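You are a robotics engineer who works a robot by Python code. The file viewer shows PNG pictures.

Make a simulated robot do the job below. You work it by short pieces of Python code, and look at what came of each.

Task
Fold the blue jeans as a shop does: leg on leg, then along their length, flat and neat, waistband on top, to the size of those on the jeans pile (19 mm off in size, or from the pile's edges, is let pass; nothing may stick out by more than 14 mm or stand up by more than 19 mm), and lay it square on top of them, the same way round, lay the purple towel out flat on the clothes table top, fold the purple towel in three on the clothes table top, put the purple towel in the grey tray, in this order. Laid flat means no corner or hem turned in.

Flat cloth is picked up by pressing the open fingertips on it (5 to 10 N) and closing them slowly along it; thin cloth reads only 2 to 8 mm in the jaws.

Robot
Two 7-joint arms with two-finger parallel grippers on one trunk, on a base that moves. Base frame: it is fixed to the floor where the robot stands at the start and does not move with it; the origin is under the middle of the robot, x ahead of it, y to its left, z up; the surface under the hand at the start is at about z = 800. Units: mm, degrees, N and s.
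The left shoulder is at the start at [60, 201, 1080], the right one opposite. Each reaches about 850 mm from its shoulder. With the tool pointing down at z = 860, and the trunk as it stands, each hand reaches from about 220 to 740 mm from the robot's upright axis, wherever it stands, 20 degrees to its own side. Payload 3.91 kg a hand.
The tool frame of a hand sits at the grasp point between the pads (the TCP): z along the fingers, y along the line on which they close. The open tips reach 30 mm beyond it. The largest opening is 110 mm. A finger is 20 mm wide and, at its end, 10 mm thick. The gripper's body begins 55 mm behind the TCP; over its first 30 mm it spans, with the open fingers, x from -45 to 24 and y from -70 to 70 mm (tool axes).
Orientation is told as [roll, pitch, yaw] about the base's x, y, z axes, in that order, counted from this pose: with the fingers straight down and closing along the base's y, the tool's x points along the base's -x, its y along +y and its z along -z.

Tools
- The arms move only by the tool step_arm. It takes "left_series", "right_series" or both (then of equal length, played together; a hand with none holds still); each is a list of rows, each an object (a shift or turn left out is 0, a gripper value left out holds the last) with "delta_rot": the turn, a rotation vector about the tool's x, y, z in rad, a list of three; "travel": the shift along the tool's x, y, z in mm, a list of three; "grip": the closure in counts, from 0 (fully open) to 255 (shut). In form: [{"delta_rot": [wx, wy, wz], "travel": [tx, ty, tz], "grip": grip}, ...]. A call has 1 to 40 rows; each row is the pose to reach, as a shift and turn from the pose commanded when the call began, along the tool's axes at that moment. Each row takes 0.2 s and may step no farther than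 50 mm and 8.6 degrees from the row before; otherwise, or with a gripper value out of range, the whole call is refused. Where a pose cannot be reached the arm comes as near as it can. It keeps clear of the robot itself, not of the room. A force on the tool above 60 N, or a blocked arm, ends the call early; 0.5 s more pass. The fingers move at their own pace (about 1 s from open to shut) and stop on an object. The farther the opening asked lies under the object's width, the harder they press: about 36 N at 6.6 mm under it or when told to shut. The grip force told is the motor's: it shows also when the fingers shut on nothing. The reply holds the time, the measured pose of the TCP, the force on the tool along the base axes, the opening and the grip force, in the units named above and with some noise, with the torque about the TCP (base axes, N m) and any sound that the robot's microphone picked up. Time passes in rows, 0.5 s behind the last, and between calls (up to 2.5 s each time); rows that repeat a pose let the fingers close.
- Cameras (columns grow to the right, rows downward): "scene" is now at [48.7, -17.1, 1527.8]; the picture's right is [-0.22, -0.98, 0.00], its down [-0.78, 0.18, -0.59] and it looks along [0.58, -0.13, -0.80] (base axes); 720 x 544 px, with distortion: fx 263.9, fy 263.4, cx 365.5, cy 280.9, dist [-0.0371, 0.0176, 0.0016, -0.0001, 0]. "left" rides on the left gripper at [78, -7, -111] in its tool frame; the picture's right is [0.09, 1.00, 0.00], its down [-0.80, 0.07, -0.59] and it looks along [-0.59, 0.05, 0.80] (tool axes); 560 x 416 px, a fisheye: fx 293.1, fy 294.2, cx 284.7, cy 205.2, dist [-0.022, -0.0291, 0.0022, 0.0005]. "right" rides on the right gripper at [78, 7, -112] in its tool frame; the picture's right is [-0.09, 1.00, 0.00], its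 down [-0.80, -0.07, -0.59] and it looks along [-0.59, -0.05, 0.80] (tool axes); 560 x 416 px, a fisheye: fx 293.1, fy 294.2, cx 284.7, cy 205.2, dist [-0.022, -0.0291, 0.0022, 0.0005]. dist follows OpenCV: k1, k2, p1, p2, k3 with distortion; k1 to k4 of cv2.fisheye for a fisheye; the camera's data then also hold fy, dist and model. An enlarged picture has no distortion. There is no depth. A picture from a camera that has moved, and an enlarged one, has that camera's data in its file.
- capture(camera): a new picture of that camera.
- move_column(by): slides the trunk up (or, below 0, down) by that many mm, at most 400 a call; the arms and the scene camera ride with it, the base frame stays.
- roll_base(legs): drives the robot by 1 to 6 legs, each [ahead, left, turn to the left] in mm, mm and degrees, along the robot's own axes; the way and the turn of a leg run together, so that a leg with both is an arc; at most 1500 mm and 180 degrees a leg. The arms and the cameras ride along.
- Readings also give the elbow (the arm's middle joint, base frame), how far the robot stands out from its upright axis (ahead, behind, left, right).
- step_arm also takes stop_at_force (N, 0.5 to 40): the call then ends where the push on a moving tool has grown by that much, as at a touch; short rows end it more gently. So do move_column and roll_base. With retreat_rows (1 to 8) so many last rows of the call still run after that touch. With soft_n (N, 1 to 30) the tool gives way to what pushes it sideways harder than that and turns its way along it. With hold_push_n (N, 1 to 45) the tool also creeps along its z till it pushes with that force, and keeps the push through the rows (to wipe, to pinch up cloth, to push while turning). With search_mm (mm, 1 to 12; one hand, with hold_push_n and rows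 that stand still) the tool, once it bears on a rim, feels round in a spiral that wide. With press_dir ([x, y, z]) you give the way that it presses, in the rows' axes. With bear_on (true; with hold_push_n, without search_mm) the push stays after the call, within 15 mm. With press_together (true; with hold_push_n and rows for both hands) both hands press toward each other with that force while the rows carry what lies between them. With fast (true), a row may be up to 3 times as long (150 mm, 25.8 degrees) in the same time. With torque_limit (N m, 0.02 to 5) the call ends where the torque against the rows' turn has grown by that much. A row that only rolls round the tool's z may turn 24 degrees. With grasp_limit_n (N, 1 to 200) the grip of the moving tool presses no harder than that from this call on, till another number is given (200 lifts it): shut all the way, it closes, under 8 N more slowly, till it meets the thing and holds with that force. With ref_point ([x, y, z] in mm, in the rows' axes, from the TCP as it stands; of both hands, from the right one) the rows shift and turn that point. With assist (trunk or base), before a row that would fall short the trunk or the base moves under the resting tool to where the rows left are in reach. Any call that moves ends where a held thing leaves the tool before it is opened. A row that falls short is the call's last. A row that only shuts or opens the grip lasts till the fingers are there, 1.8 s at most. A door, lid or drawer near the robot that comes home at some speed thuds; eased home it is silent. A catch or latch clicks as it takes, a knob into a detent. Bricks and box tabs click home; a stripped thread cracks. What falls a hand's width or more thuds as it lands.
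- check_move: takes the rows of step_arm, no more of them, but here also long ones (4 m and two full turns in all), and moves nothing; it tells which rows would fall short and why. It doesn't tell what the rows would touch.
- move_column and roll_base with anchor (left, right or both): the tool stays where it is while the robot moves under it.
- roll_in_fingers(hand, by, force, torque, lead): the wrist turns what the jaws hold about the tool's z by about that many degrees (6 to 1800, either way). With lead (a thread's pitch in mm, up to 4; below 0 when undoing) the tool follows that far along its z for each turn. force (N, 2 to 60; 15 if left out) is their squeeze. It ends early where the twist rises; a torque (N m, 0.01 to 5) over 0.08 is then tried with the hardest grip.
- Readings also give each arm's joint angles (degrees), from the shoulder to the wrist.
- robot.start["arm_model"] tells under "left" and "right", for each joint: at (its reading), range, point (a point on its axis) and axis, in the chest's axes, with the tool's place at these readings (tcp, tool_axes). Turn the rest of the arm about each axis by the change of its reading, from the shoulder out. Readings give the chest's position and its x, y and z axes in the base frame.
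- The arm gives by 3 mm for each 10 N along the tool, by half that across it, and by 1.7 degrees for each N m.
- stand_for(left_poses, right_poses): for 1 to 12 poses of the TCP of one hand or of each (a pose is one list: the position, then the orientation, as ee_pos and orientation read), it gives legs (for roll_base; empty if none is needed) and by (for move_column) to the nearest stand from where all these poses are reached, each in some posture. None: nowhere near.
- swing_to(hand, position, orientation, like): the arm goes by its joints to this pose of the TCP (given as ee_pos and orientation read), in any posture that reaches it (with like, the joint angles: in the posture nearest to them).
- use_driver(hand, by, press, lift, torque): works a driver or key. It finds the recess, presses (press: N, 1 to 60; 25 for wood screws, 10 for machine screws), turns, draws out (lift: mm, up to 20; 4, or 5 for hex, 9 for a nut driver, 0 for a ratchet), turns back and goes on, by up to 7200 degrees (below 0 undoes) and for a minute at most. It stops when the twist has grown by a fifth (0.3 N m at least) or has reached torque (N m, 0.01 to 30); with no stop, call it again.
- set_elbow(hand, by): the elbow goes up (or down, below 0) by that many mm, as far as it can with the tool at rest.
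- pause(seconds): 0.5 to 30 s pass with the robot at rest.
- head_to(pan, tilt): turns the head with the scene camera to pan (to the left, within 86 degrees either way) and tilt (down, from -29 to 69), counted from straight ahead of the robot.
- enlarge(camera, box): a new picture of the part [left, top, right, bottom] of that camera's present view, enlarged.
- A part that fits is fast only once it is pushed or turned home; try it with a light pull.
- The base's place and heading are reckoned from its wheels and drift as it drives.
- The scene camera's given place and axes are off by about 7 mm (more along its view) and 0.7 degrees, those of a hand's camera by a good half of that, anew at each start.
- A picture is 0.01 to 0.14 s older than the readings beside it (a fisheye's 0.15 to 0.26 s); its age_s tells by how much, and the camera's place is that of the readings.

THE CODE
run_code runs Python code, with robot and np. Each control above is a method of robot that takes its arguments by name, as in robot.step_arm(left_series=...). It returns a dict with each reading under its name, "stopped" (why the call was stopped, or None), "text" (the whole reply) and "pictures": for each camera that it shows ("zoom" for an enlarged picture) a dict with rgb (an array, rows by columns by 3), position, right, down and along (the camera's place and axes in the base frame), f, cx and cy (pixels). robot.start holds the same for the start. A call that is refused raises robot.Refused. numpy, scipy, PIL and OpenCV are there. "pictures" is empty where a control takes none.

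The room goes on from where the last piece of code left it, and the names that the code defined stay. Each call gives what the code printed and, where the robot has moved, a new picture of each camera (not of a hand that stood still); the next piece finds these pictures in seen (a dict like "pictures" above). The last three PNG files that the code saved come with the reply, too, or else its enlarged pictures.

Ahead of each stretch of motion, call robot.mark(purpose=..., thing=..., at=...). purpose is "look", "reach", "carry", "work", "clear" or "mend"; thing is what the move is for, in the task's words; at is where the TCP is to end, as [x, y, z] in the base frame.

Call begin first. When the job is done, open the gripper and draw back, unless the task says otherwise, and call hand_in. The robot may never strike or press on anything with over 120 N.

Request:
begin()

```text
The code runs in /workdir/runs/start0.
time: 0.0
left_ee_pos: [403.6, 188.2, 1042.5]
left_orientation: [0.0, 0.1, 0.0]
left_contact_force: [0.0, 0.0, 0.0]
left_ft_torque: [0.0, 0.0, 0.0]
left_finger_gap: 110.0
left_grasp_force: 0.0
left_joint angles: [-11.9, 15.4, -0.3, 108.3, -22.2, 62.4, 22.9]
left_elbow: [148.0, 296.0, 1393.0]
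right_ee_pos: [354.0, -130.4, 1107.7]
right_orientation: [0.0, 0.0, 0.0]
right_contact_force: [0.0, 0.0, 0.0]
right_ft_torque: [0.0, 0.0, 0.0]
right_finger_gap: 110.0
right_grasp_force: 0.1
right_joint angles: [-18.5, 8.3, 9.0, 108.5, -19.8, 73.9, 34.8]
right_elbow: [106.0, -302.0, 1400.0]
trunk travel left (down, up): [-524.0, 66.0]
robot x, y, heading: [-0.1, -0.0, -0.0]
stands out: [460.0, 290.0, 360.0, 370.0]
chest position: [1.5, 0.1, 1080.2]
chest axes: [[1.0, 0.0, -0.0014], [0.0, 1.0, -0.0001], [0.0014, 0.0001, 1.0]]
head pan, tilt: [-12.7, 53.5]
at 0 s; pictures: scene, right, left
```

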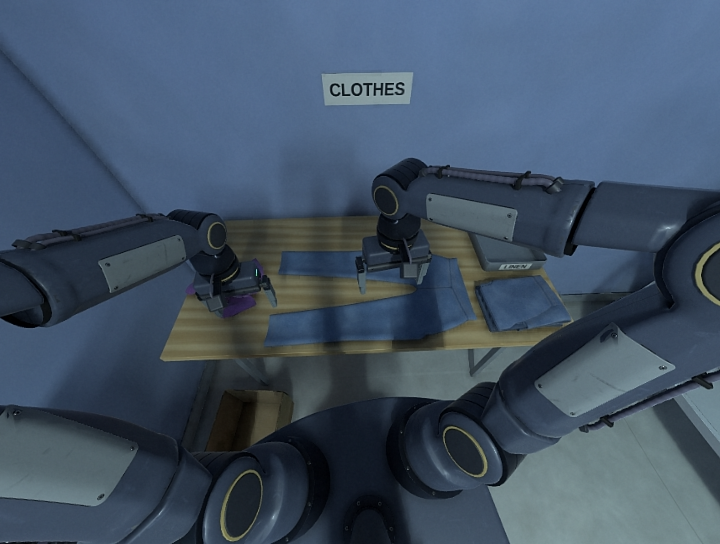

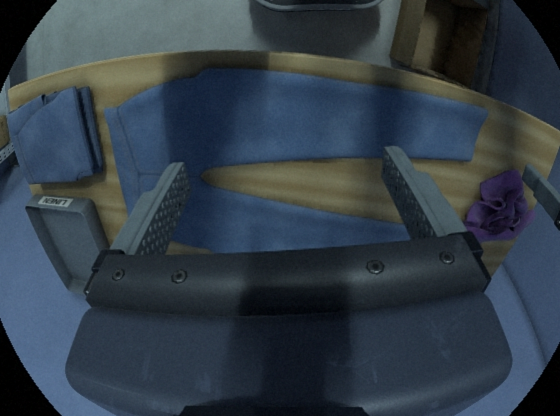

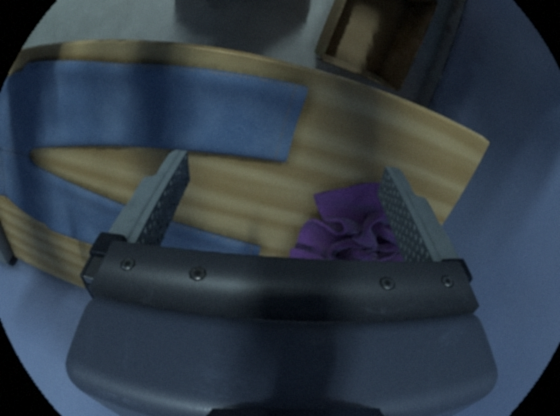

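```python
import numpy as np, cv2
from PIL import Image
st=robot.start
print(st.keys())
for k,v in st['pictures'].items():
    print(k,{a:(b if a!='rgb' else b.shape) for a,b in v.items()})
print(st['arm_model'])
r=robot.enlarge(camera='scene',box=[140,190,380,380]); Z1=r['pictures']['zoom']
print({a:(b if a!='rgb' else b.shape) for a,b in Z1.items()})
r=robot.enlarge(camera='scene',box=[360,190,600,380]); Z2=r['pictures']['zoom']
r=robot.enlarge(camera='scene',box=[460,255,580,345]); Z3=r['pictures']['zoom']
print(r['text'])
```

```text
dict_keys(['stopped', 'text', 'time', 'left_ee_pos', 'left_orientation', 'left_contact_force', 'left_ft_torque', 'left_finger_gap', 'left_grasp_force', 'left_joint angles', 'left_elbow', 'right_ee_pos', 'right_orientation', 'right_contact_force', 'right_ft_torque', 'right_finger_gap', 'right_grasp_force', 'right_joint angles', 'right_elbow', 'trunk travel left (down, up)', 'robot x, y, heading', 'stands out', 'chest position', 'chest axes', 'head pan, tilt', 'pictures', 'arm_model'])
scene {'position': array([  48.7,  -17.1, 1527.8]), 'right': array([-2.192e-01, -9.757e-01,  4.000e-04]), 'down': array([-0.7846,  0.176 , -0.5944]), 'along': array([ 0.5799, -0.1306, -0.8041]), 'f': 263.9, 'cx': 365.5, 'cy': 280.9, 'fy': 263.4, 'dist': array([-0.0371,  0.0176,  0.0016, -0.0001,  0.    ]), 'model': 'radial', 'age_s': 0.116, 'rgb': (544, 720, 3)}
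right {'position': array([ 275.5, -123.3, 1218.8]), 'right': array([8.680e-02, 9.962e-01, 6.000e-04]), 'down': array([ 0.8008, -0.0702,  0.5948]), 'along': array([ 0.5927, -0.0512, -0.8039]), 'f': 293.1, 'cx': 284.7, 'cy': 205.2, 'fy': 294.2, 'dist': array([-0.022 , -0.0291,  0.0022,  0.0005]), 'model': 'fisheye', 'age_s': 0.241, 'rgb': (416, 560, 3)}
left {'position': array([ 325.8,  181.7, 1153.4]), 'right': array([-0.0883,  0.9961,  0.0011]), 'down': array([0.8014, 0.0704, 0.5939]), 'along': array([ 0.5915,  0.0533, -0.8046]), 'f': 293.1, 'cx': 284.7, 'cy': 205.2, 'fy': 294.2, 'dist': array([-0.022 , -0.0291,  0.0022,  0.0005]), 'model': 'fisheye', 'age_s': 0.172, 'rgb': (416, 560, 3)}
{'left': {'at': [-11.87, 15.37, -0.35, 108.26, -22.18, 62.41, 22.93], 'range': [[-129.0, 129.0], [-84.0, 118.0], [-147.0, 147.0], [2.0, 152.0], [-164.0, 164.0], [-115.0, 115.0], [-172.0, 172.0]], 'point': [[58.7, 146.2, -150.9], [58.5, 201.3, 0.3], [84.7, 229.7, 94.1], [145.8, 295.7, 312.9], [227.3, 261.3, 266.7], [400.6, 188.0, 168.6], [400.6, 188.0, 98.6]], 'axis': [[-0.0013, 0.3428, 0.9394], [0.2062, 0.9193, -0.3352], [-0.2582, -0.2793, -0.9249], [0.2004, 0.921, -0.3341], [-0.8166, 0.3455, 0.4625], [0.39, 0.9208, 0.0007], [-0.0011, -0.0003, 1.0]], 'slides': [False, False, False, False, False, False, False], 'tcp': [400.8, 188.0, -36.4], 'tool_axes': [[-1.0, 0.0004, -0.0011], [0.0004, 1.0, 0.0003], [0.0011, 0.0003, -1.0]]}, 'right': {'at': [-18.52, 8.29, 8.97, 108.47, -19.84, 73.86, 34.81], 'range': [[-129.0, 129.0], [-84.0, 118.0], [-147.0, 147.0], [2.0, 152.0], [-164.0, 164.0], [-115.0, 115.0], [-172.0, 172.0]], 'point': [[58.7, -146.3, -150.9], [58.5, -201.5, 0.3], [72.3, -231.5, 96.2], [104.3, -301.7, 319.8], [183.1, -246.9, 292.3], [350.5, -130.5, 233.7], [350.7, -130.5, 163.7]],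 'axis': [[0.0013, 0.343, -0.9394], [-0.3181, 0.8907, 0.3248], [0.1355, -0.2964, 0.9454], [-0.4605, 0.8261, 0.3249], [0.7892, 0.5486, -0.2762], [-0.5711, 0.8209, -0.0014], [0.0023, -0.0002, -1.0]], 'slides': [False, False, False, False, False, False, False], 'tcp': [351.0, -130.5, 28.7], 'tool_axes': [[-1.0, -0.0003, -0.0023], [-0.0003, 1.0, -0.0002], [0.0023, -0.0002, -1.0]]}}
{'position': array([  48.7,  -17.1, 1527.8]), 'right': array([-2.192e-01, -9.757e-01,  4.000e-04]), 'down': array([-0.7846,  0.176 , -0.5944]), 'along': array([ 0.5799, -0.1306, -0.8041]), 'f': 743.2, 'cx': 663.3, 'cy': 262.7, 'age_s': 0.116, 'rgb': (546, 720, 3)}
5.83 times; it has an f, cx and cy of its own
at 0 s; pictures: 002_zoom.png, 003_zoom.png, 004_zoom.png
```

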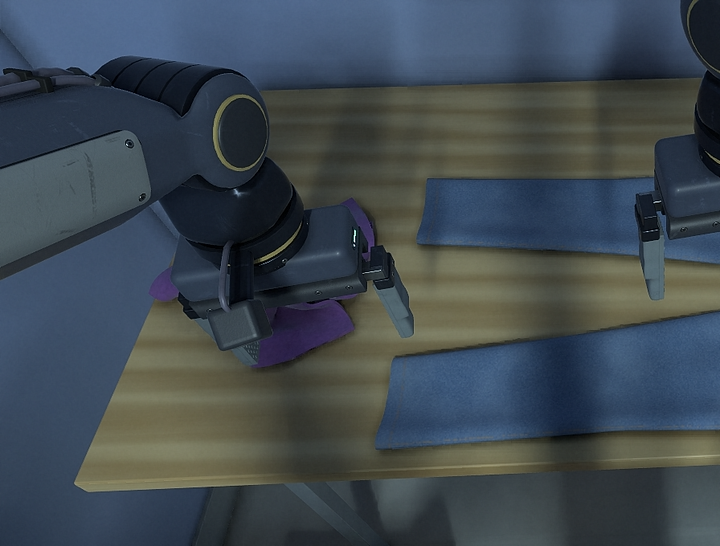

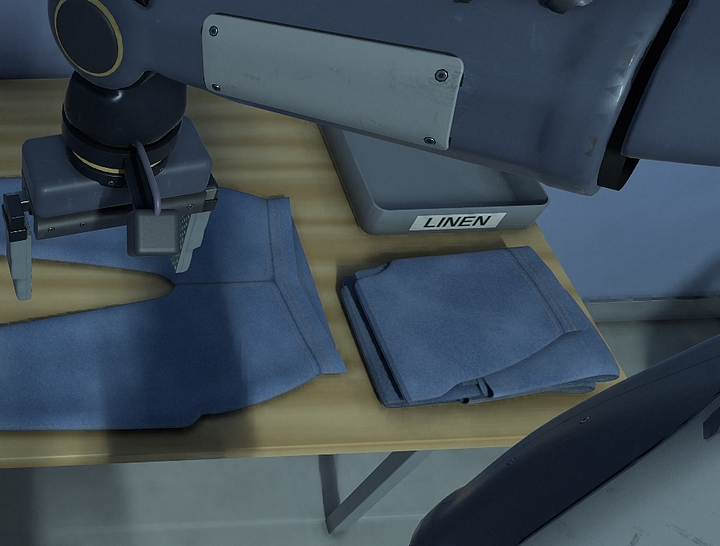

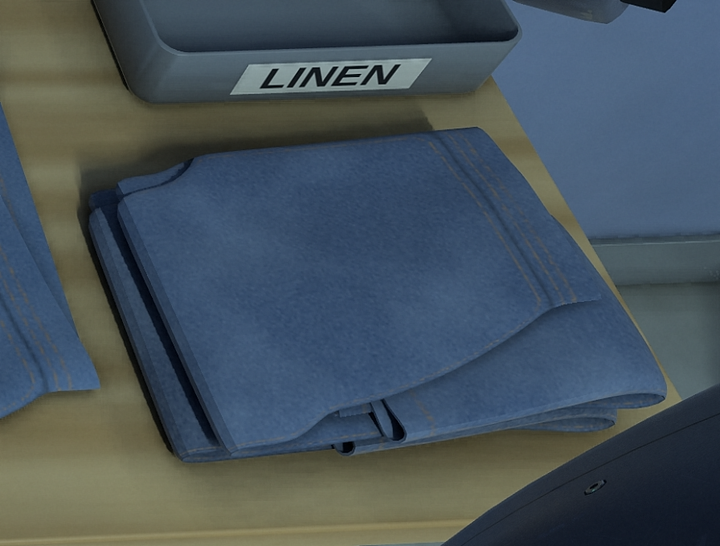

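```python
from PIL import ImageDraw
from scipy.spatial.transform import Rotation as Rot
def proj(p,P):
    P=np.asarray(P,float); d=P-p['position']
    x=d@p['right']; y=d@p['down']; z=d@p['along']
    m=p.get('model'); fy=p.get('fy',p['f'])
    if m=='fisheye':
        r=np.hypot(x,y); th=np.arctan2(r,z); k=p['dist']
        td=th*(1+k[0]*th**2+k[1]*th**4+k[2]*th**6+k[3]*th**8)
        s=td/np.maximum(r,1e-9); u=x*s; v=y*s
        u=np.where(th>1.35,1e3,u)
    else:
        z=np.where(z<1e-3,1e-3,z)
        u=x/z; v=y/z
        if m=='radial':
            k1,k2,p1,p2,k3=p['dist']; r2=u*u+v*v; c=1+k1*r2+k2*r2*r2+k3*r2**3
            u,v=u*c+2*p1*u*v+p2*(r2+2*u*u), v*c+p1*(r2+2*v*v)+2*p2*u*v
    return np.stack([u*p['f']+p['cx'],v*fy+p['cy']],-1)
def ray(p,uv):
    uv=np.asarray(uv,float).reshape(-1,1,2)
    K=np.array([[p['f'],0,p['cx']],[0,p.get('fy',p['f']),p['cy']],[0,0,1]])
    m=p.get('model')
    if m=='fisheye': n=cv2.fisheye.undistortPoints(uv,K,np.array(p['dist'])).reshape(-1,2)
    elif m=='radial': n=cv2.undistortPoints(uv,K,np.array(p['dist'])).reshape(-1,2)
    else: n=(uv.reshape(-1,2)-[p['cx'],p['cy']])/[p['f'],p.get('fy',p['f'])]
    d=n[:,:1]*p['right']+n[:,1:]*p['down']+p['along']
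    return d/np.linalg.norm(d,axis=1,keepdims=True)
def hit(p,uv,z=800):
    d=ray(p,uv); t=(z-p['position'][2])/d[:,2]
    return p['position']+d*t[:,None]
def tri(*pairs):
    A=np.zeros((3,3)); b=np.zeros(3)
    for p,uv in pairs:
        d=ray(p,uv)[0]; M=np.eye(3)-np.outer(d,d); A+=M; b+=M@p['position']
    X=np.linalg.solve(A,b)
    res=[np.linalg.norm(np.cross(X-p['position'],ray(p,uv)[0])) for p,uv in pairs]
    return X.round(1),np.round(res,1)
def ortho(p,xr=(250,850),yr=(-800,500),z=800,s=1.0,grid=50,gain=1.5,name=None,pts=None):
    xs=np.arange(xr[1],xr[0],-1/s); ys=np.arange(yr[1],yr[0],-1/s)
    X,Y=np.meshgrid(xs,ys,indexing='ij')
    uv=proj(p,np.stack([X,Y,np.full_like(X,z)],-1)).astype(np.float32)
    im=cv2.remap(np.ascontiguousarray(p['rgb']),uv[...,0],uv[...,1],cv2.INTER_CUBIC)
    raw=im.copy()
    im=np.clip(im.astype(float)*gain,0,255).astype(np.uint8)
    I=Image.fromarray(im); D=ImageDraw.Draw(I,'RGBA')
    if grid:
        for x in range(int(np.ceil(xr[0]/grid)*grid),int(xr[1]),grid):
            v=(xr[1]-x)*s; D.line([(0,v),(I.width,v)],fill=(255,255,255,50)); D.text((2,v),str(x),fill=(255,255,0,255))
        for y in range(int(np.ceil(yr[0]/grid)*grid),int(yr[1]),grid):
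            u=(yr[1]-y)*s; D.line([(u,0),(u,I.height)],fill=(255,255,255,50)); D.text((u+2,2),str(y),fill=(255,255,0,255))
    if pts is not None:
        for q in pts:
            u=(yr[1]-q[1])*s; v=(xr[1]-q[0])*s; D.ellipse([u-2,v-2,u+2,v+2],fill=(255,0,0,255))
    if name: I.save(name)
    return raw
S0=st['pictures']['scene']; R0=st['pictures']['right']; L0=st['pictures']['left']
ortho(S0,name='a.png'); ortho(R0,name='b.png'); ortho(L0,name='c.png')
```

```text
at 0 s; pictures: a.png, b.png, c.png
```

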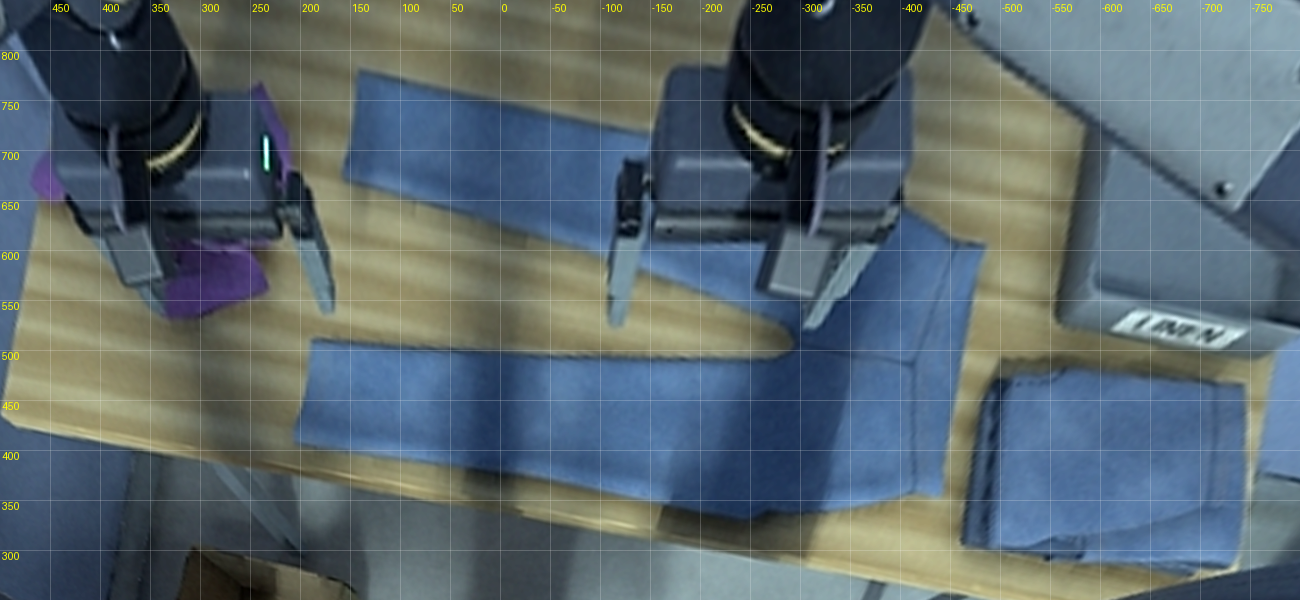

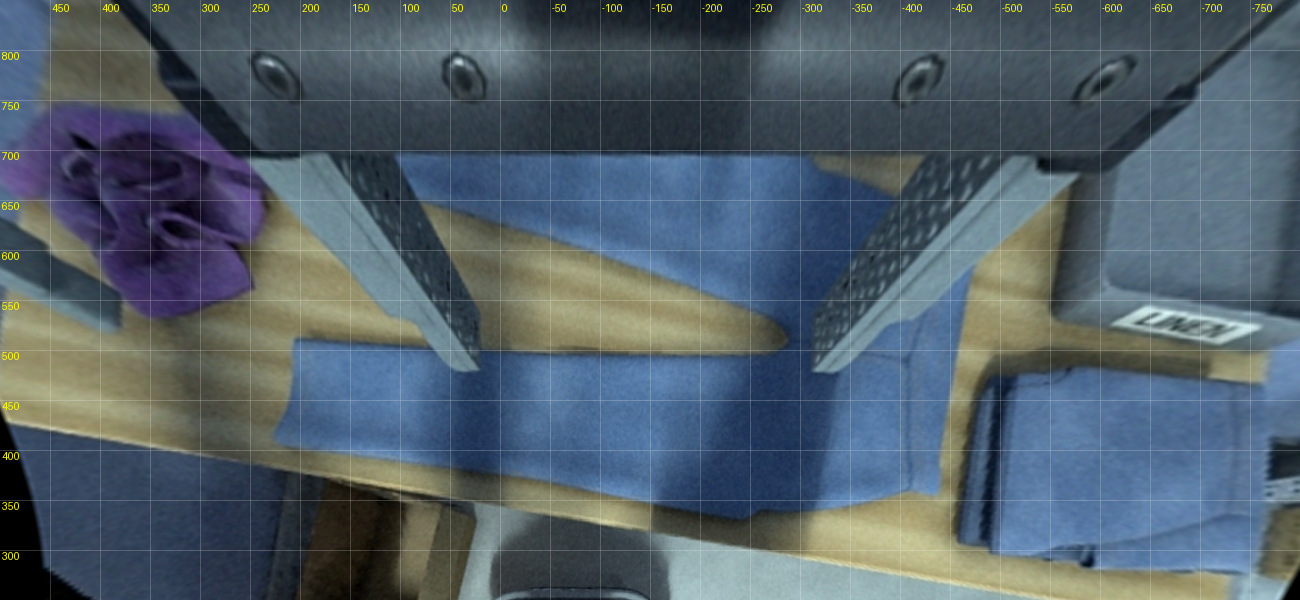

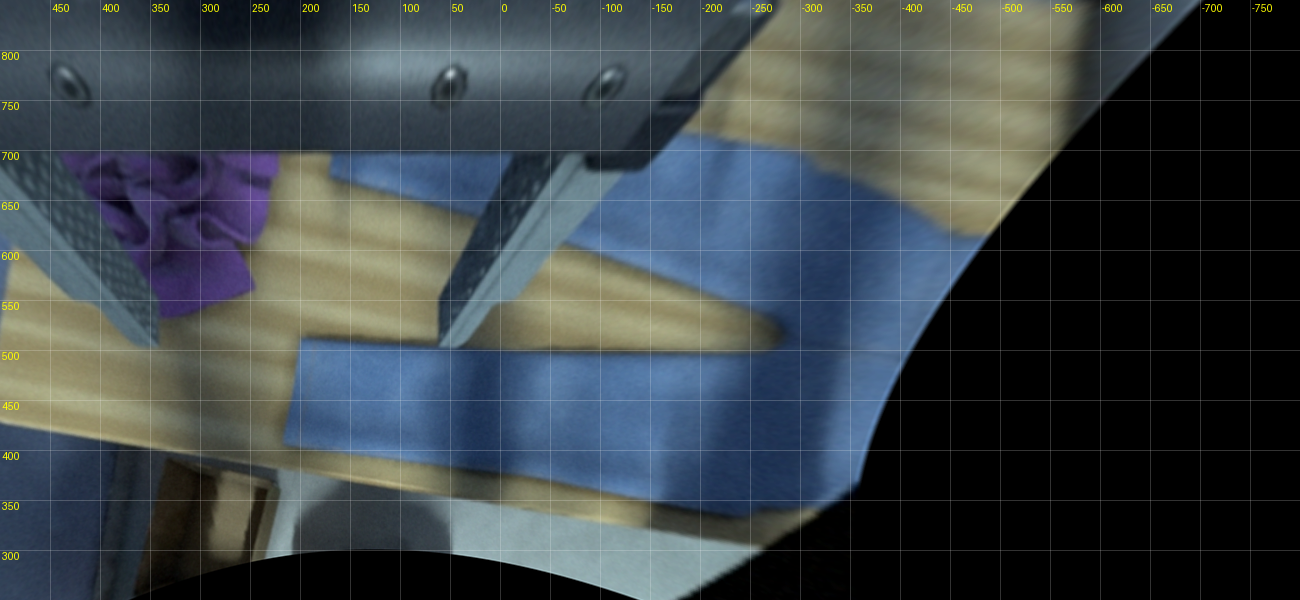

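```python
r=robot.enlarge(camera='right',box=[0,75,130,200]); ZR1=r['pictures']['zoom']
r=robot.enlarge(camera='right',box=[90,55,250,260]); ZR2=r['pictures']['zoom']
r=robot.enlarge(camera='scene',box=[400,245,500,345]); Z4=r['pictures']['zoom']
```

```text
at 0 s; pictures: 005_zoom.png, 006_zoom.png, 007_zoom.png
```

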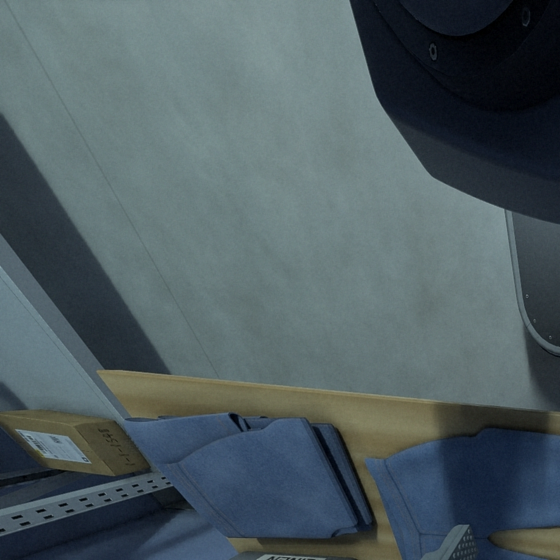

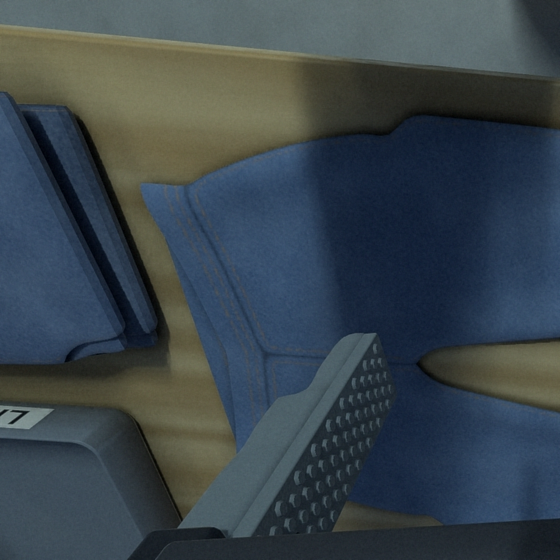

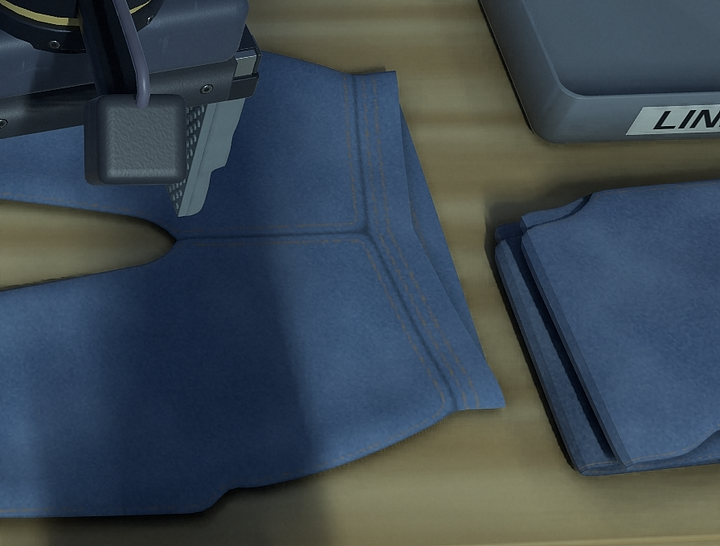

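```python
# triangulate pile points: scene zoom Z3 vs right zoom ZR1
print('waist outer corner',tri((Z3,(600,298)),(ZR1,(163,463))))
print('right fold near corner',tri((Z3,(665,398)),(ZR1,(124,420))))
print('left fold near corner',tri((Z3,(232,452)),(ZR1,(303,418))))
print('hip notch',tri((Z3,(332,412)),(ZR1,(262,428))))
print('jeans waist corner',tri((Z3,(98,389)),(ZR1,(365,459))), tri((Z4,(504,407)),(ZR2,(141,184))))
print('crotch',tri((Z4,(177,240)),(ZR2,(420,365))))
print('seam junction',tri((Z4,(367,232)),(ZR2,(266,355))))
print(hit(Z1,[(77,484),(719,456),(300,90),(700,79)]).round(0))
print(hit(Z2,[(0,457),(500,436),(624,376),(535,225)]).round(0))
print(hit(ZR1,[(98,370),(500,404),(130,417)]).round(0))
ortho(Z3,xr=(240,520),yr=(-760,-420),z=832,s=3,name='a.png',grid=20)
ortho(Z1,xr=(300,1000),yr=(-200,560),z=800,s=1.3,name='b.png')
ortho(Z2,xr=(200,1000),yr=(-900,-100),z=800,s=1.3,name='c.png')
```

```text
waist outer corner (array([ 333.1, -712.9,  823.5]), array([0.1, 0.1]))
right fold near corner (array([ 276.5, -712.2,  819.9]), array([2.1, 2.1]))
left fold near corner (array([ 297. , -479.4,  815.7]), array([0.5, 0.5]))
hip notch (array([ 303. , -534.9,  824.2]), array([0.5, 0.5]))
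jeans waist corner (array([ 362.7, -455.1,  773.8]), array([0.3, 0.3])) (array([ 361.5, -453.6,  776.4]), array([0.3, 0.3]))
crotch (array([ 619.5, -362.5,  612. ]), array([5.2, 5.2]))
seam junction (array([ 529.4, -455.6,  725. ]), array([1.4, 1.4]))
[[ 434.  496.  800.]
 [ 322. -137.  800.]
 [ 998.  317.  800.]
 [ 894. -263.  800.]]
[[ 340.  -51.  800.]
 [ 248. -562.  800.]
 [ 281. -736.  800.]
 [ 492. -772.  800.]]
[[ 224. -717.  800.]
 [ 305. -214.  800.]
 [ 275. -732.  800.]]
at 0 s; pictures: a.png, b.png, c.png
```

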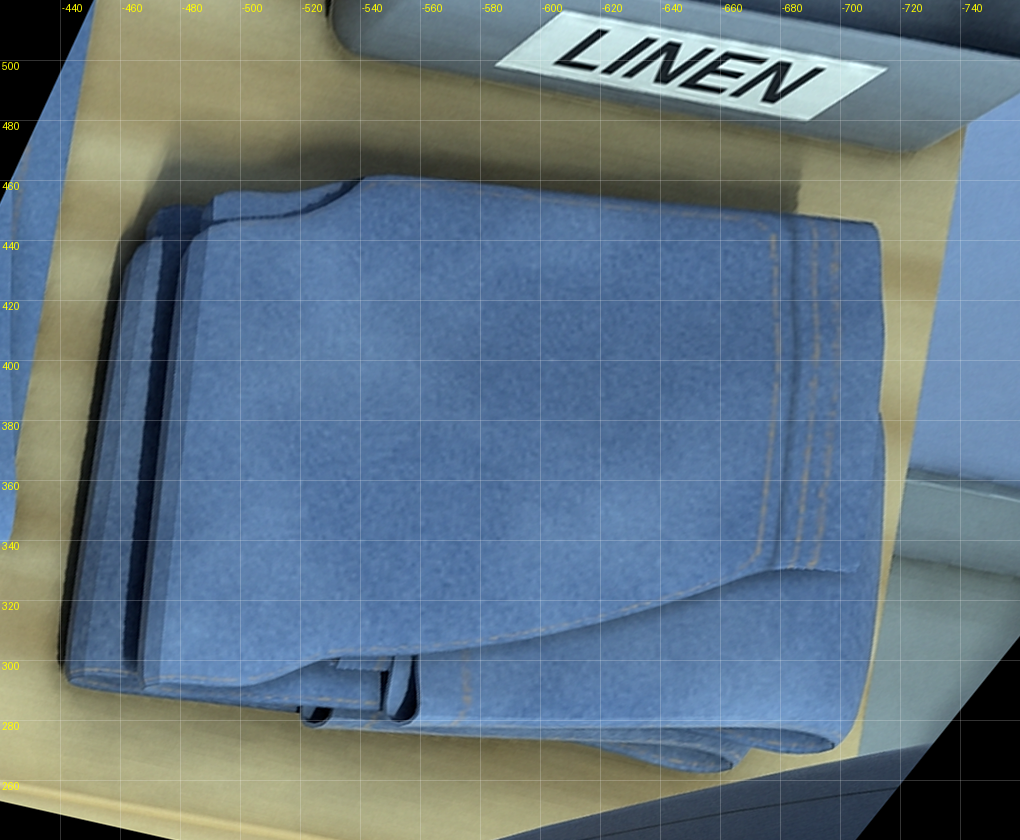

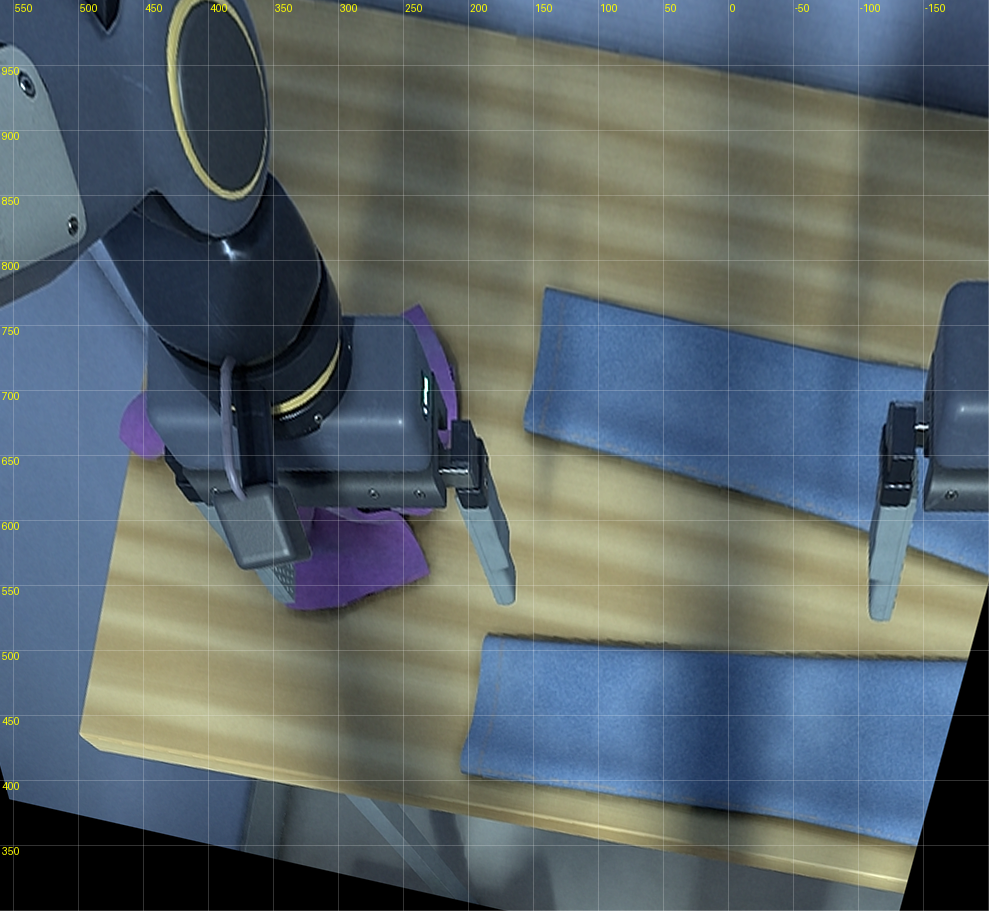

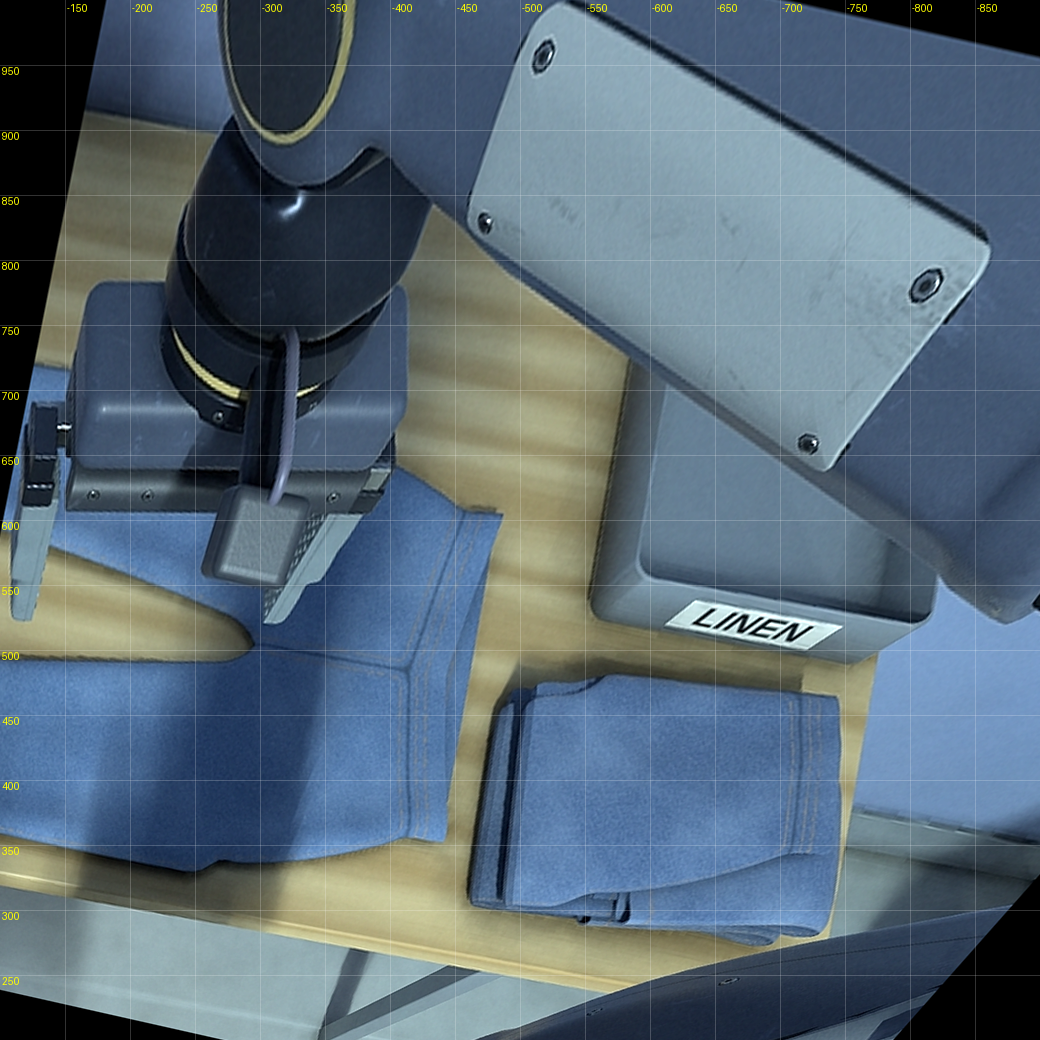

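```python
r=robot.enlarge(camera='right',box=[150,0,480,110]); A1=r['pictures']['zoom']
r=robot.enlarge(camera='left',box=[150,0,480,130]); A2=r['pictures']['zoom']
r=robot.enlarge(camera='scene',box=[150,320,570,544]); A3=r['pictures']['zoom']
```

```text
at 0 s; pictures: 008_zoom.png, 009_zoom.png, 010_zoom.png
```

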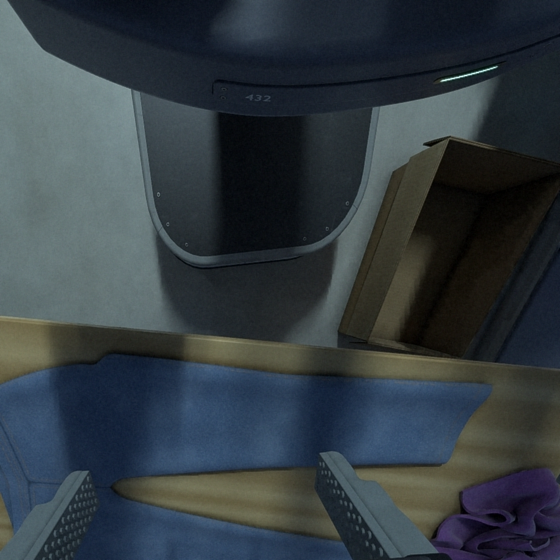

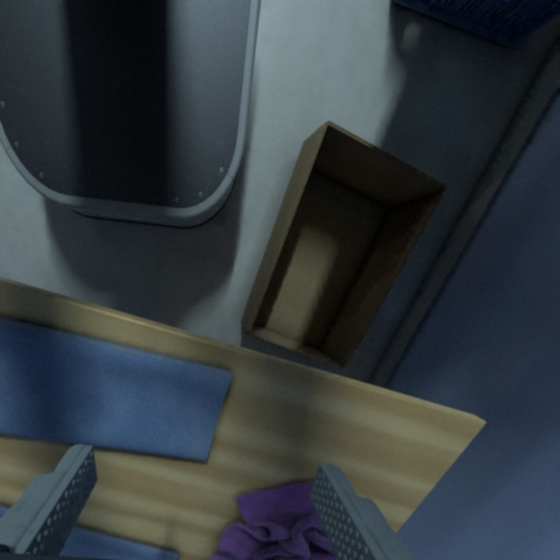

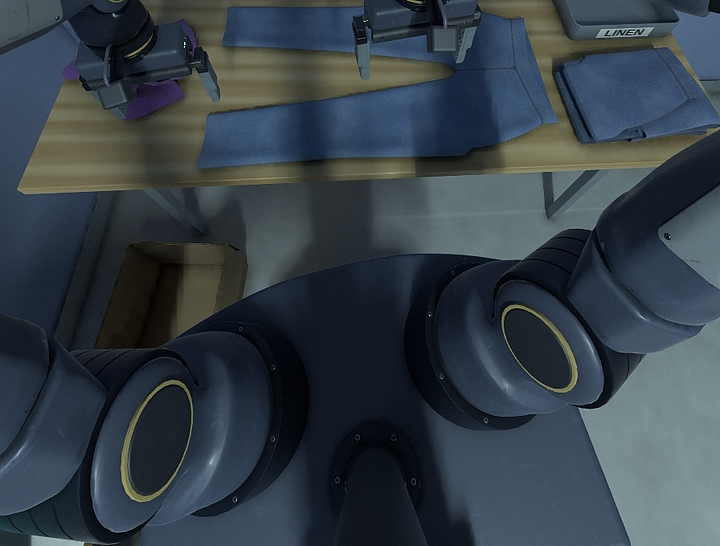

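```python
for z in (940,900,850,800,750): print(z,hit(A3,[(400,255),(300,272),(200,322),(500,264)],z).round(0)[:,:2].tolist(), hit(A1,[(290,115),(150,93),(50,55),(450,90),(559,52)],z).round(0)[:,:2].tolist())
for z in (150,250,300): print('base',z,hit(A1,[(215,267),(160,230),(340,240),(378,110)],z).round(0)[:,:2].tolist(),hit(A2,[(130,222),(215,212),(250,100),(10,150)],z).round(0)[:,:2].tolist())
print('box',tri((A2,(329,122)),(A1,(448,137))), tri((A2,(250,333)),(A1,(367,345))),tri((A2,(250,333)),(A3,(229,243))))
print(hit(A2,[(329,122),(445,186),(345,365),(250,333)],200).round(0))
print('legs',hit(A3,[(205,232),(548,220)],0).round(0))
print('wall',hit(A2,[(385,385),(540,100)],0).round(0))
```

```text
940 [[167.0, -83.0], [175.0, 40.0], [148.0, 158.0], [130.0, -200.0]] [[204.0, -69.0], [189.0, -145.0], [173.0, -195.0], [203.0, 18.0], [195.0, 70.0]]
900 [[175.0, -88.0], [184.0, 44.0], [155.0, 170.0], [136.0, -212.0]] [[194.0, -61.0], [177.0, -149.0], [158.0, -206.0], [192.0, 38.0], [183.0, 97.0]]
850 [[185.0, -93.0], [194.0, 49.0], [163.0, 185.0], [143.0, -228.0]] [[181.0, -51.0], [162.0, -153.0], [139.0, -219.0], [179.0, 63.0], [169.0, 132.0]]
800 [[195.0, -99.0], [205.0, 54.0], [172.0, 200.0], [150.0, -243.0]] [[168.0, -41.0], [146.0, -157.0], [121.0, -231.0], [166.0, 88.0], [154.0, 167.0]]
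750 [[205.0, -104.0], [216.0, 59.0], [180.0, 215.0], [157.0, -259.0]] [[155.0, -31.0], [131.0, -161.0], [102.0, -244.0], [153.0, 114.0], [140.0, 201.0]]
base 150 [[243.0, -92.0], [159.0, -224.0], [217.0, 227.0], [10.0, 273.0]] [[246.0, -0.0], [211.0, 197.0], [39.0, 250.0], [153.0, -250.0]]
base 250 [[246.0, -95.0], [170.0, -214.0], [222.0, 194.0], [35.0, 236.0]] [[254.0, 18.0], [223.0, 196.0], [68.0, 243.0], [170.0, -207.0]]
base 300 [[247.0, -96.0], [175.0, -210.0], [225.0, 178.0], [47.0, 218.0]] [[258.0, 27.0], [228.0, 195.0], [82.0, 239.0], [178.0, -186.0]]
box (array([ 74.7, 400.2, 220.4]), array([1.9, 1.9])) (array([443.7, 308.7, 235.3]), array([4.5, 4.5])) (array([446.8, 305.3, 208.1]), array([9., 9.]))
[[ 67. 406. 200.]
 [133. 681. 200.]
 [498. 593. 200.]
 [444. 314. 200.]]
legs [[ 567.  423.    0.]
 [ 354. -703.    0.]]
wall [[586. 841.   0.]
 [-63. 929.   0.]]
at 0 s; pictures: none, as the robot has not moved
```

```python
TH=np.radians(-10.0)
U=np.array([np.cos(TH),np.sin(TH),0]); V=np.array([-np.sin(TH),np.cos(TH),0]); ZZ=np.array([0,0,1.])
RT=np.stack([U,V,ZZ],1)
def W(p): return np.asarray(p,float)@RT.T     # table -> base
def T(p): return np.asarray(p,float)@RT       # base -> table
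RD=np.diag([-1.,1,-1])
def o2R(o): return Rot.from_euler('xyz',o,degrees=True).as_matrix()@RD
def R2o(R): return Rot.from_matrix(R@RD.T).as_euler('xyz',degrees=True)
def ori(yaw=0,ru=0,rv=0):
    # tool rotation in base frame: yaw about z (table frame), then turns about table u and v axes
    return RT@Rot.from_euler('zxy',[yaw,ru,rv],degrees=True).as_matrix()@RD
def pose(p,R): return [float(a) for a in list(W(p))+list(R2o(R))]
def tcam(p):
    q=dict(p)
    for k in ('position','right','down','along'): q[k]=T(p[k])
    return q
for tilt in (0,-20,-35):
    L=[pose([722,245,830],ori(-90)),pose([550,245,960],ori(-90,0,tilt/2)),pose([400,245,840],ori(-90,0,tilt))]
    Rr=[pose([690,-310,830],ori(90)),pose([550,-310,940],ori(90,0,tilt/2)),pose([432,-310,840],ori(90,0,tilt))]
    r=robot.stand_for(left_poses=L,right_poses=Rr); print(tilt,r['text'], T(ori(-90,0,tilt)[:,2]).round(2))
ortho(tcam(Z2),xr=(320,760),yr=(-700,-100),z=800,s=1.8,name='a.png',grid=25)
ortho(tcam(L0),xr=(320,800),yr=(-400,600),z=800,s=1.3,name='b.png')
ortho(tcam(S0),xr=(320,800),yr=(-400,600),z=800,s=1.3,name='c.png')
```

```text
0 legs: [[150.0, -75.0, 0.0]]
by: 0.0 [ 0.  0. -1.]
-20 legs: [[150.0, -75.0, 0.0], [0.0, 0.0, -15.0]]
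by: -200.0 [ 0.34 -0.   -0.94]
-35 legs: [[225.0, -75.0, 0.0]]
by: -300.0 [ 0.57  0.   -0.82]
at 0 s; pictures: scene, a.png, b.png, c.png
```

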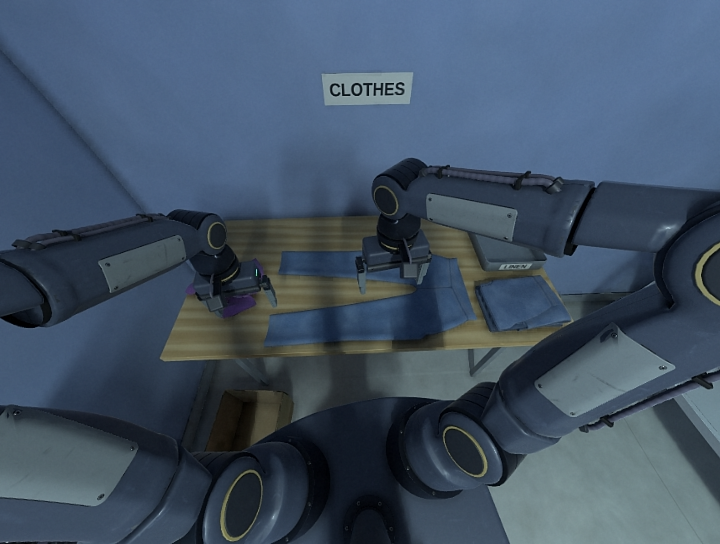

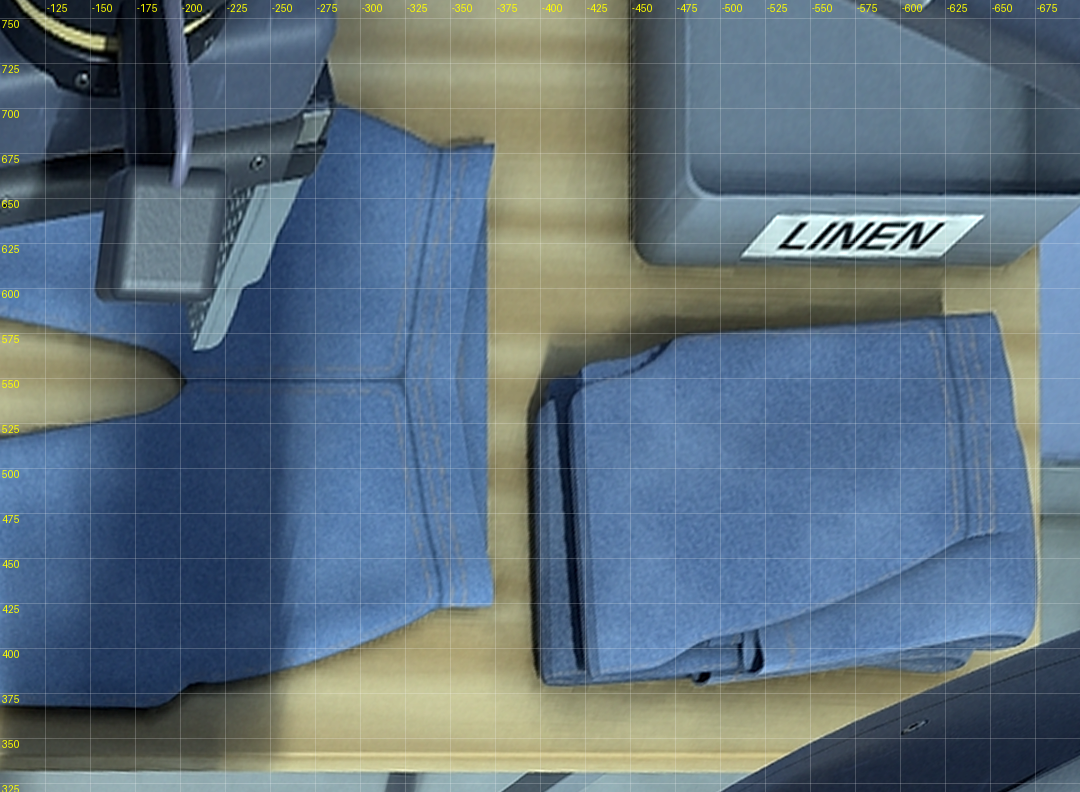

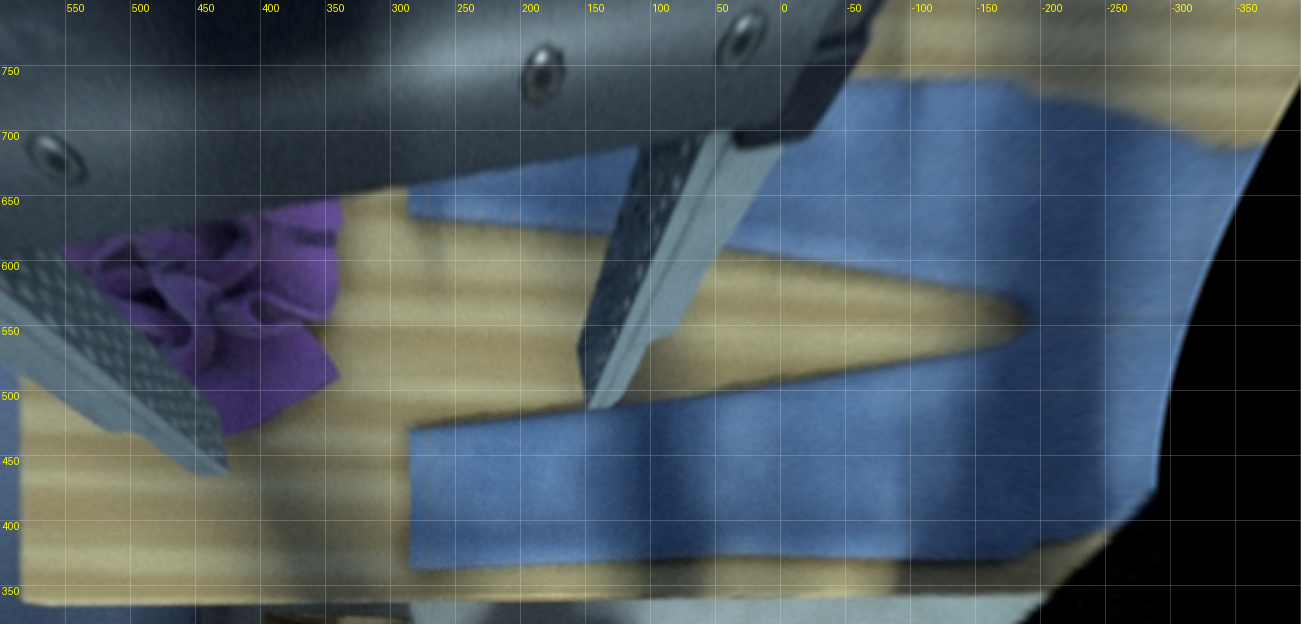

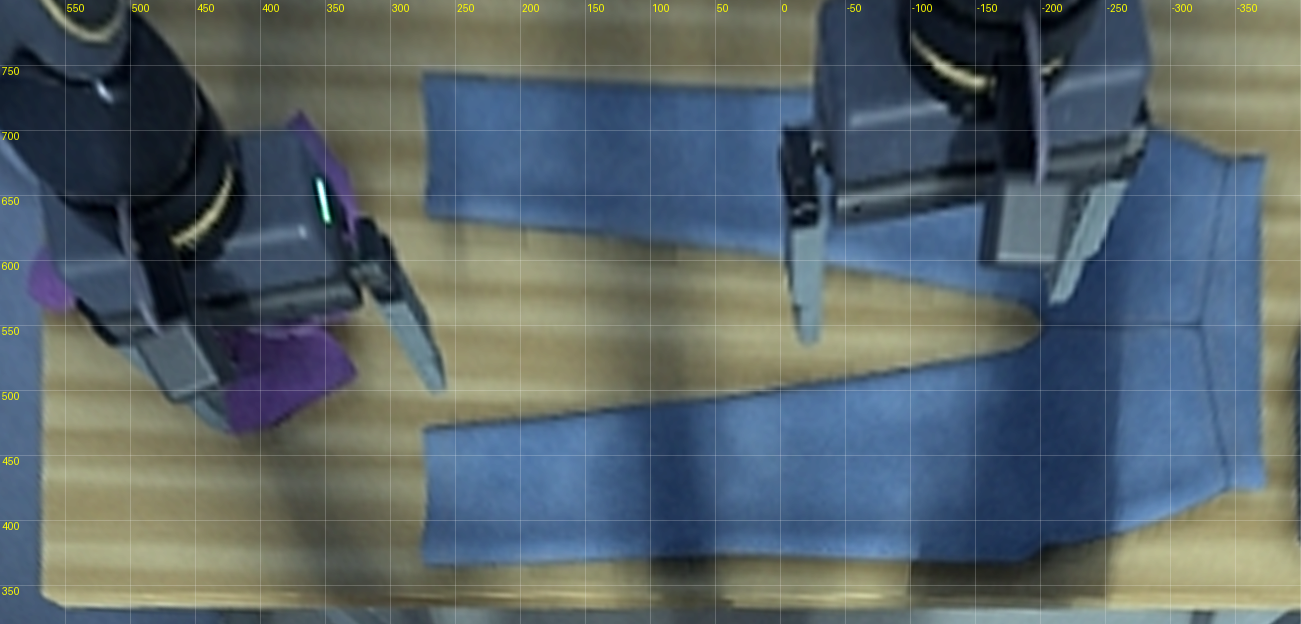

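```python
from scipy.interpolate import CubicSpline, PchipInterpolator
from scipy.spatial.transform import Slerp
ST=dict(st)
def upd(r,show=True):
    for k,v in r.items():
        if k not in('pictures',): ST[k]=v
    if show: brief(r)
    return r
def cur(h): return T(ST[h+'_ee_pos']),o2R(ST[h+'_orientation'])
def brief(r):
    print('t',r.get('time'),'stopped:',r.get('stopped'))
    for h in('left','right'):
        if h+'_ee_pos' in r:
            R=RT.T@o2R(r[h+'_orientation'])
            print(' ',h,T(r[h+'_ee_pos']).round(1),'ypr',Rot.from_matrix(R@RD.T).as_euler('zxy',degrees=True).round(1),'F',T(r[h+'_contact_force']).round(1),'gap',r[h+'_finger_gap'],'gf',r[h+'_grasp_force'],'q',np.round(r[h+'_joint angles']).astype(int).tolist())
    known=('time','left_','right_','trunk travel','robot x','stands out','chest','head pan')
    for l in r['text'].split('\n'):
        if not l.startswith(known): print('  >',l)
def g2c(gap): return int(np.clip(round(255*(1-gap/110.)),0,255))
def rows(h,seq):
    p0,R0_=cur(h); out=[]
    for p,R,g in seq:
        d=dict(travel=[float(a) for a in R0_.T@W(np.asarray(p,float)-p0)],delta_rot=[float(a) for a in Rot.from_matrix(R0_.T@R).as_rotvec()])
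        if g is not None: d['grip']=g2c(g)
        out.append(d)
    return out
def path(h,way,n,ease=True,gap=None,start=None):
    # way: list of (pos,R) ; smooth path from the present pose, n rows; gap: number or function of s
    p0,R0_=cur(h) if start is None else start
    P=[p0]+[np.asarray(w[0],float) for w in way]; Rs=[R0_]+[w[1] for w in way]
    d=[max(np.linalg.norm(P[i+1]-P[i]),5.8*np.degrees(Rot.from_matrix(Rs[i].T@Rs[i+1]).magnitude()),1e-3) for i in range(len(way))]
    if all(len(w)>2 for w in way): s=np.array([0]+[w[2] for w in way],float)
    else: s=np.r_[0,np.cumsum(d)]/np.sum(d)
    sp=PchipInterpolator(s,np.array(P)); sl=Slerp(s,Rot.from_matrix(np.array(Rs)))
    t=np.arange(1,n+1)/n
    if ease: t=t-0.7*np.sin(2*np.pi*t)/(2*np.pi)
    t=np.clip(t,0,1)
    return [(sp(a),sl(a).as_matrix(),(gap(a) if callable(gap) else gap)) for a in t]
def run(L=None,R=None,show=True,**kw):
    a={}
    if L is not None: a['left_series']=rows('left',L)
    if R is not None: a['right_series']=rows('right',R)
    return upd(robot.step_arm(**a,**kw),show)
def chk(L=None,R=None):
    a={}
    if L is not None: a['left_series']=rows('left',L)
    if R is not None: a['right_series']=rows('right',R)
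    print(robot.check_move(**a)['text'])
def mark(purpose,thing,p): robot.mark(purpose=purpose,thing=thing,at=[float(a) for a in W(p)])
def base():
    x,y,hd=ST['robot x, y, heading']; return T([x,y,0])[:2].round(1),hd+10
def cap(c): return tcam(robot.capture(camera=c)['pictures'][c])
def zoom(c,box): return tcam(robot.enlarge(camera=c,box=[int(b) for b in box])['pictures']['zoom'])
mark('reach','blue jeans',[722,245,830])
d=W([92,-40,0]); a=np.radians(5.0)
leg=[float(d[0]*np.cos(a)-d[1]*np.sin(a)),float(d[0]*np.sin(a)+d[1]*np.cos(a)),-10.0]
print(leg)
r=upd(robot.roll_base(legs=[leg])); print(base(), r['stands out'])
```

```text
[88.16368251453426, -47.86611625645436, -10.0]
t 1.5 stopped: None
  left [ 496.6  149.  1042.6] ypr [-0.   0.   0.2] F [-0.   0.2  0.3] gap 110.0 gf 0.1 q [-12, 15, 0, 108, -22, 62, 23]
  right [ 447.7 -169.7 1107.5] ypr [ 0.1 -0.   0.1] F [-0.   0.1 -0.1] gap 110.0 gf 0.1 q [-18, 8, 9, 108, -20, 74, 35]
(array([ 91.3, -41.4]), 0.09999999999999964) [460.0, 290.0, 360.0, 370.0]
at 2 s; pictures: scene, right, left
```

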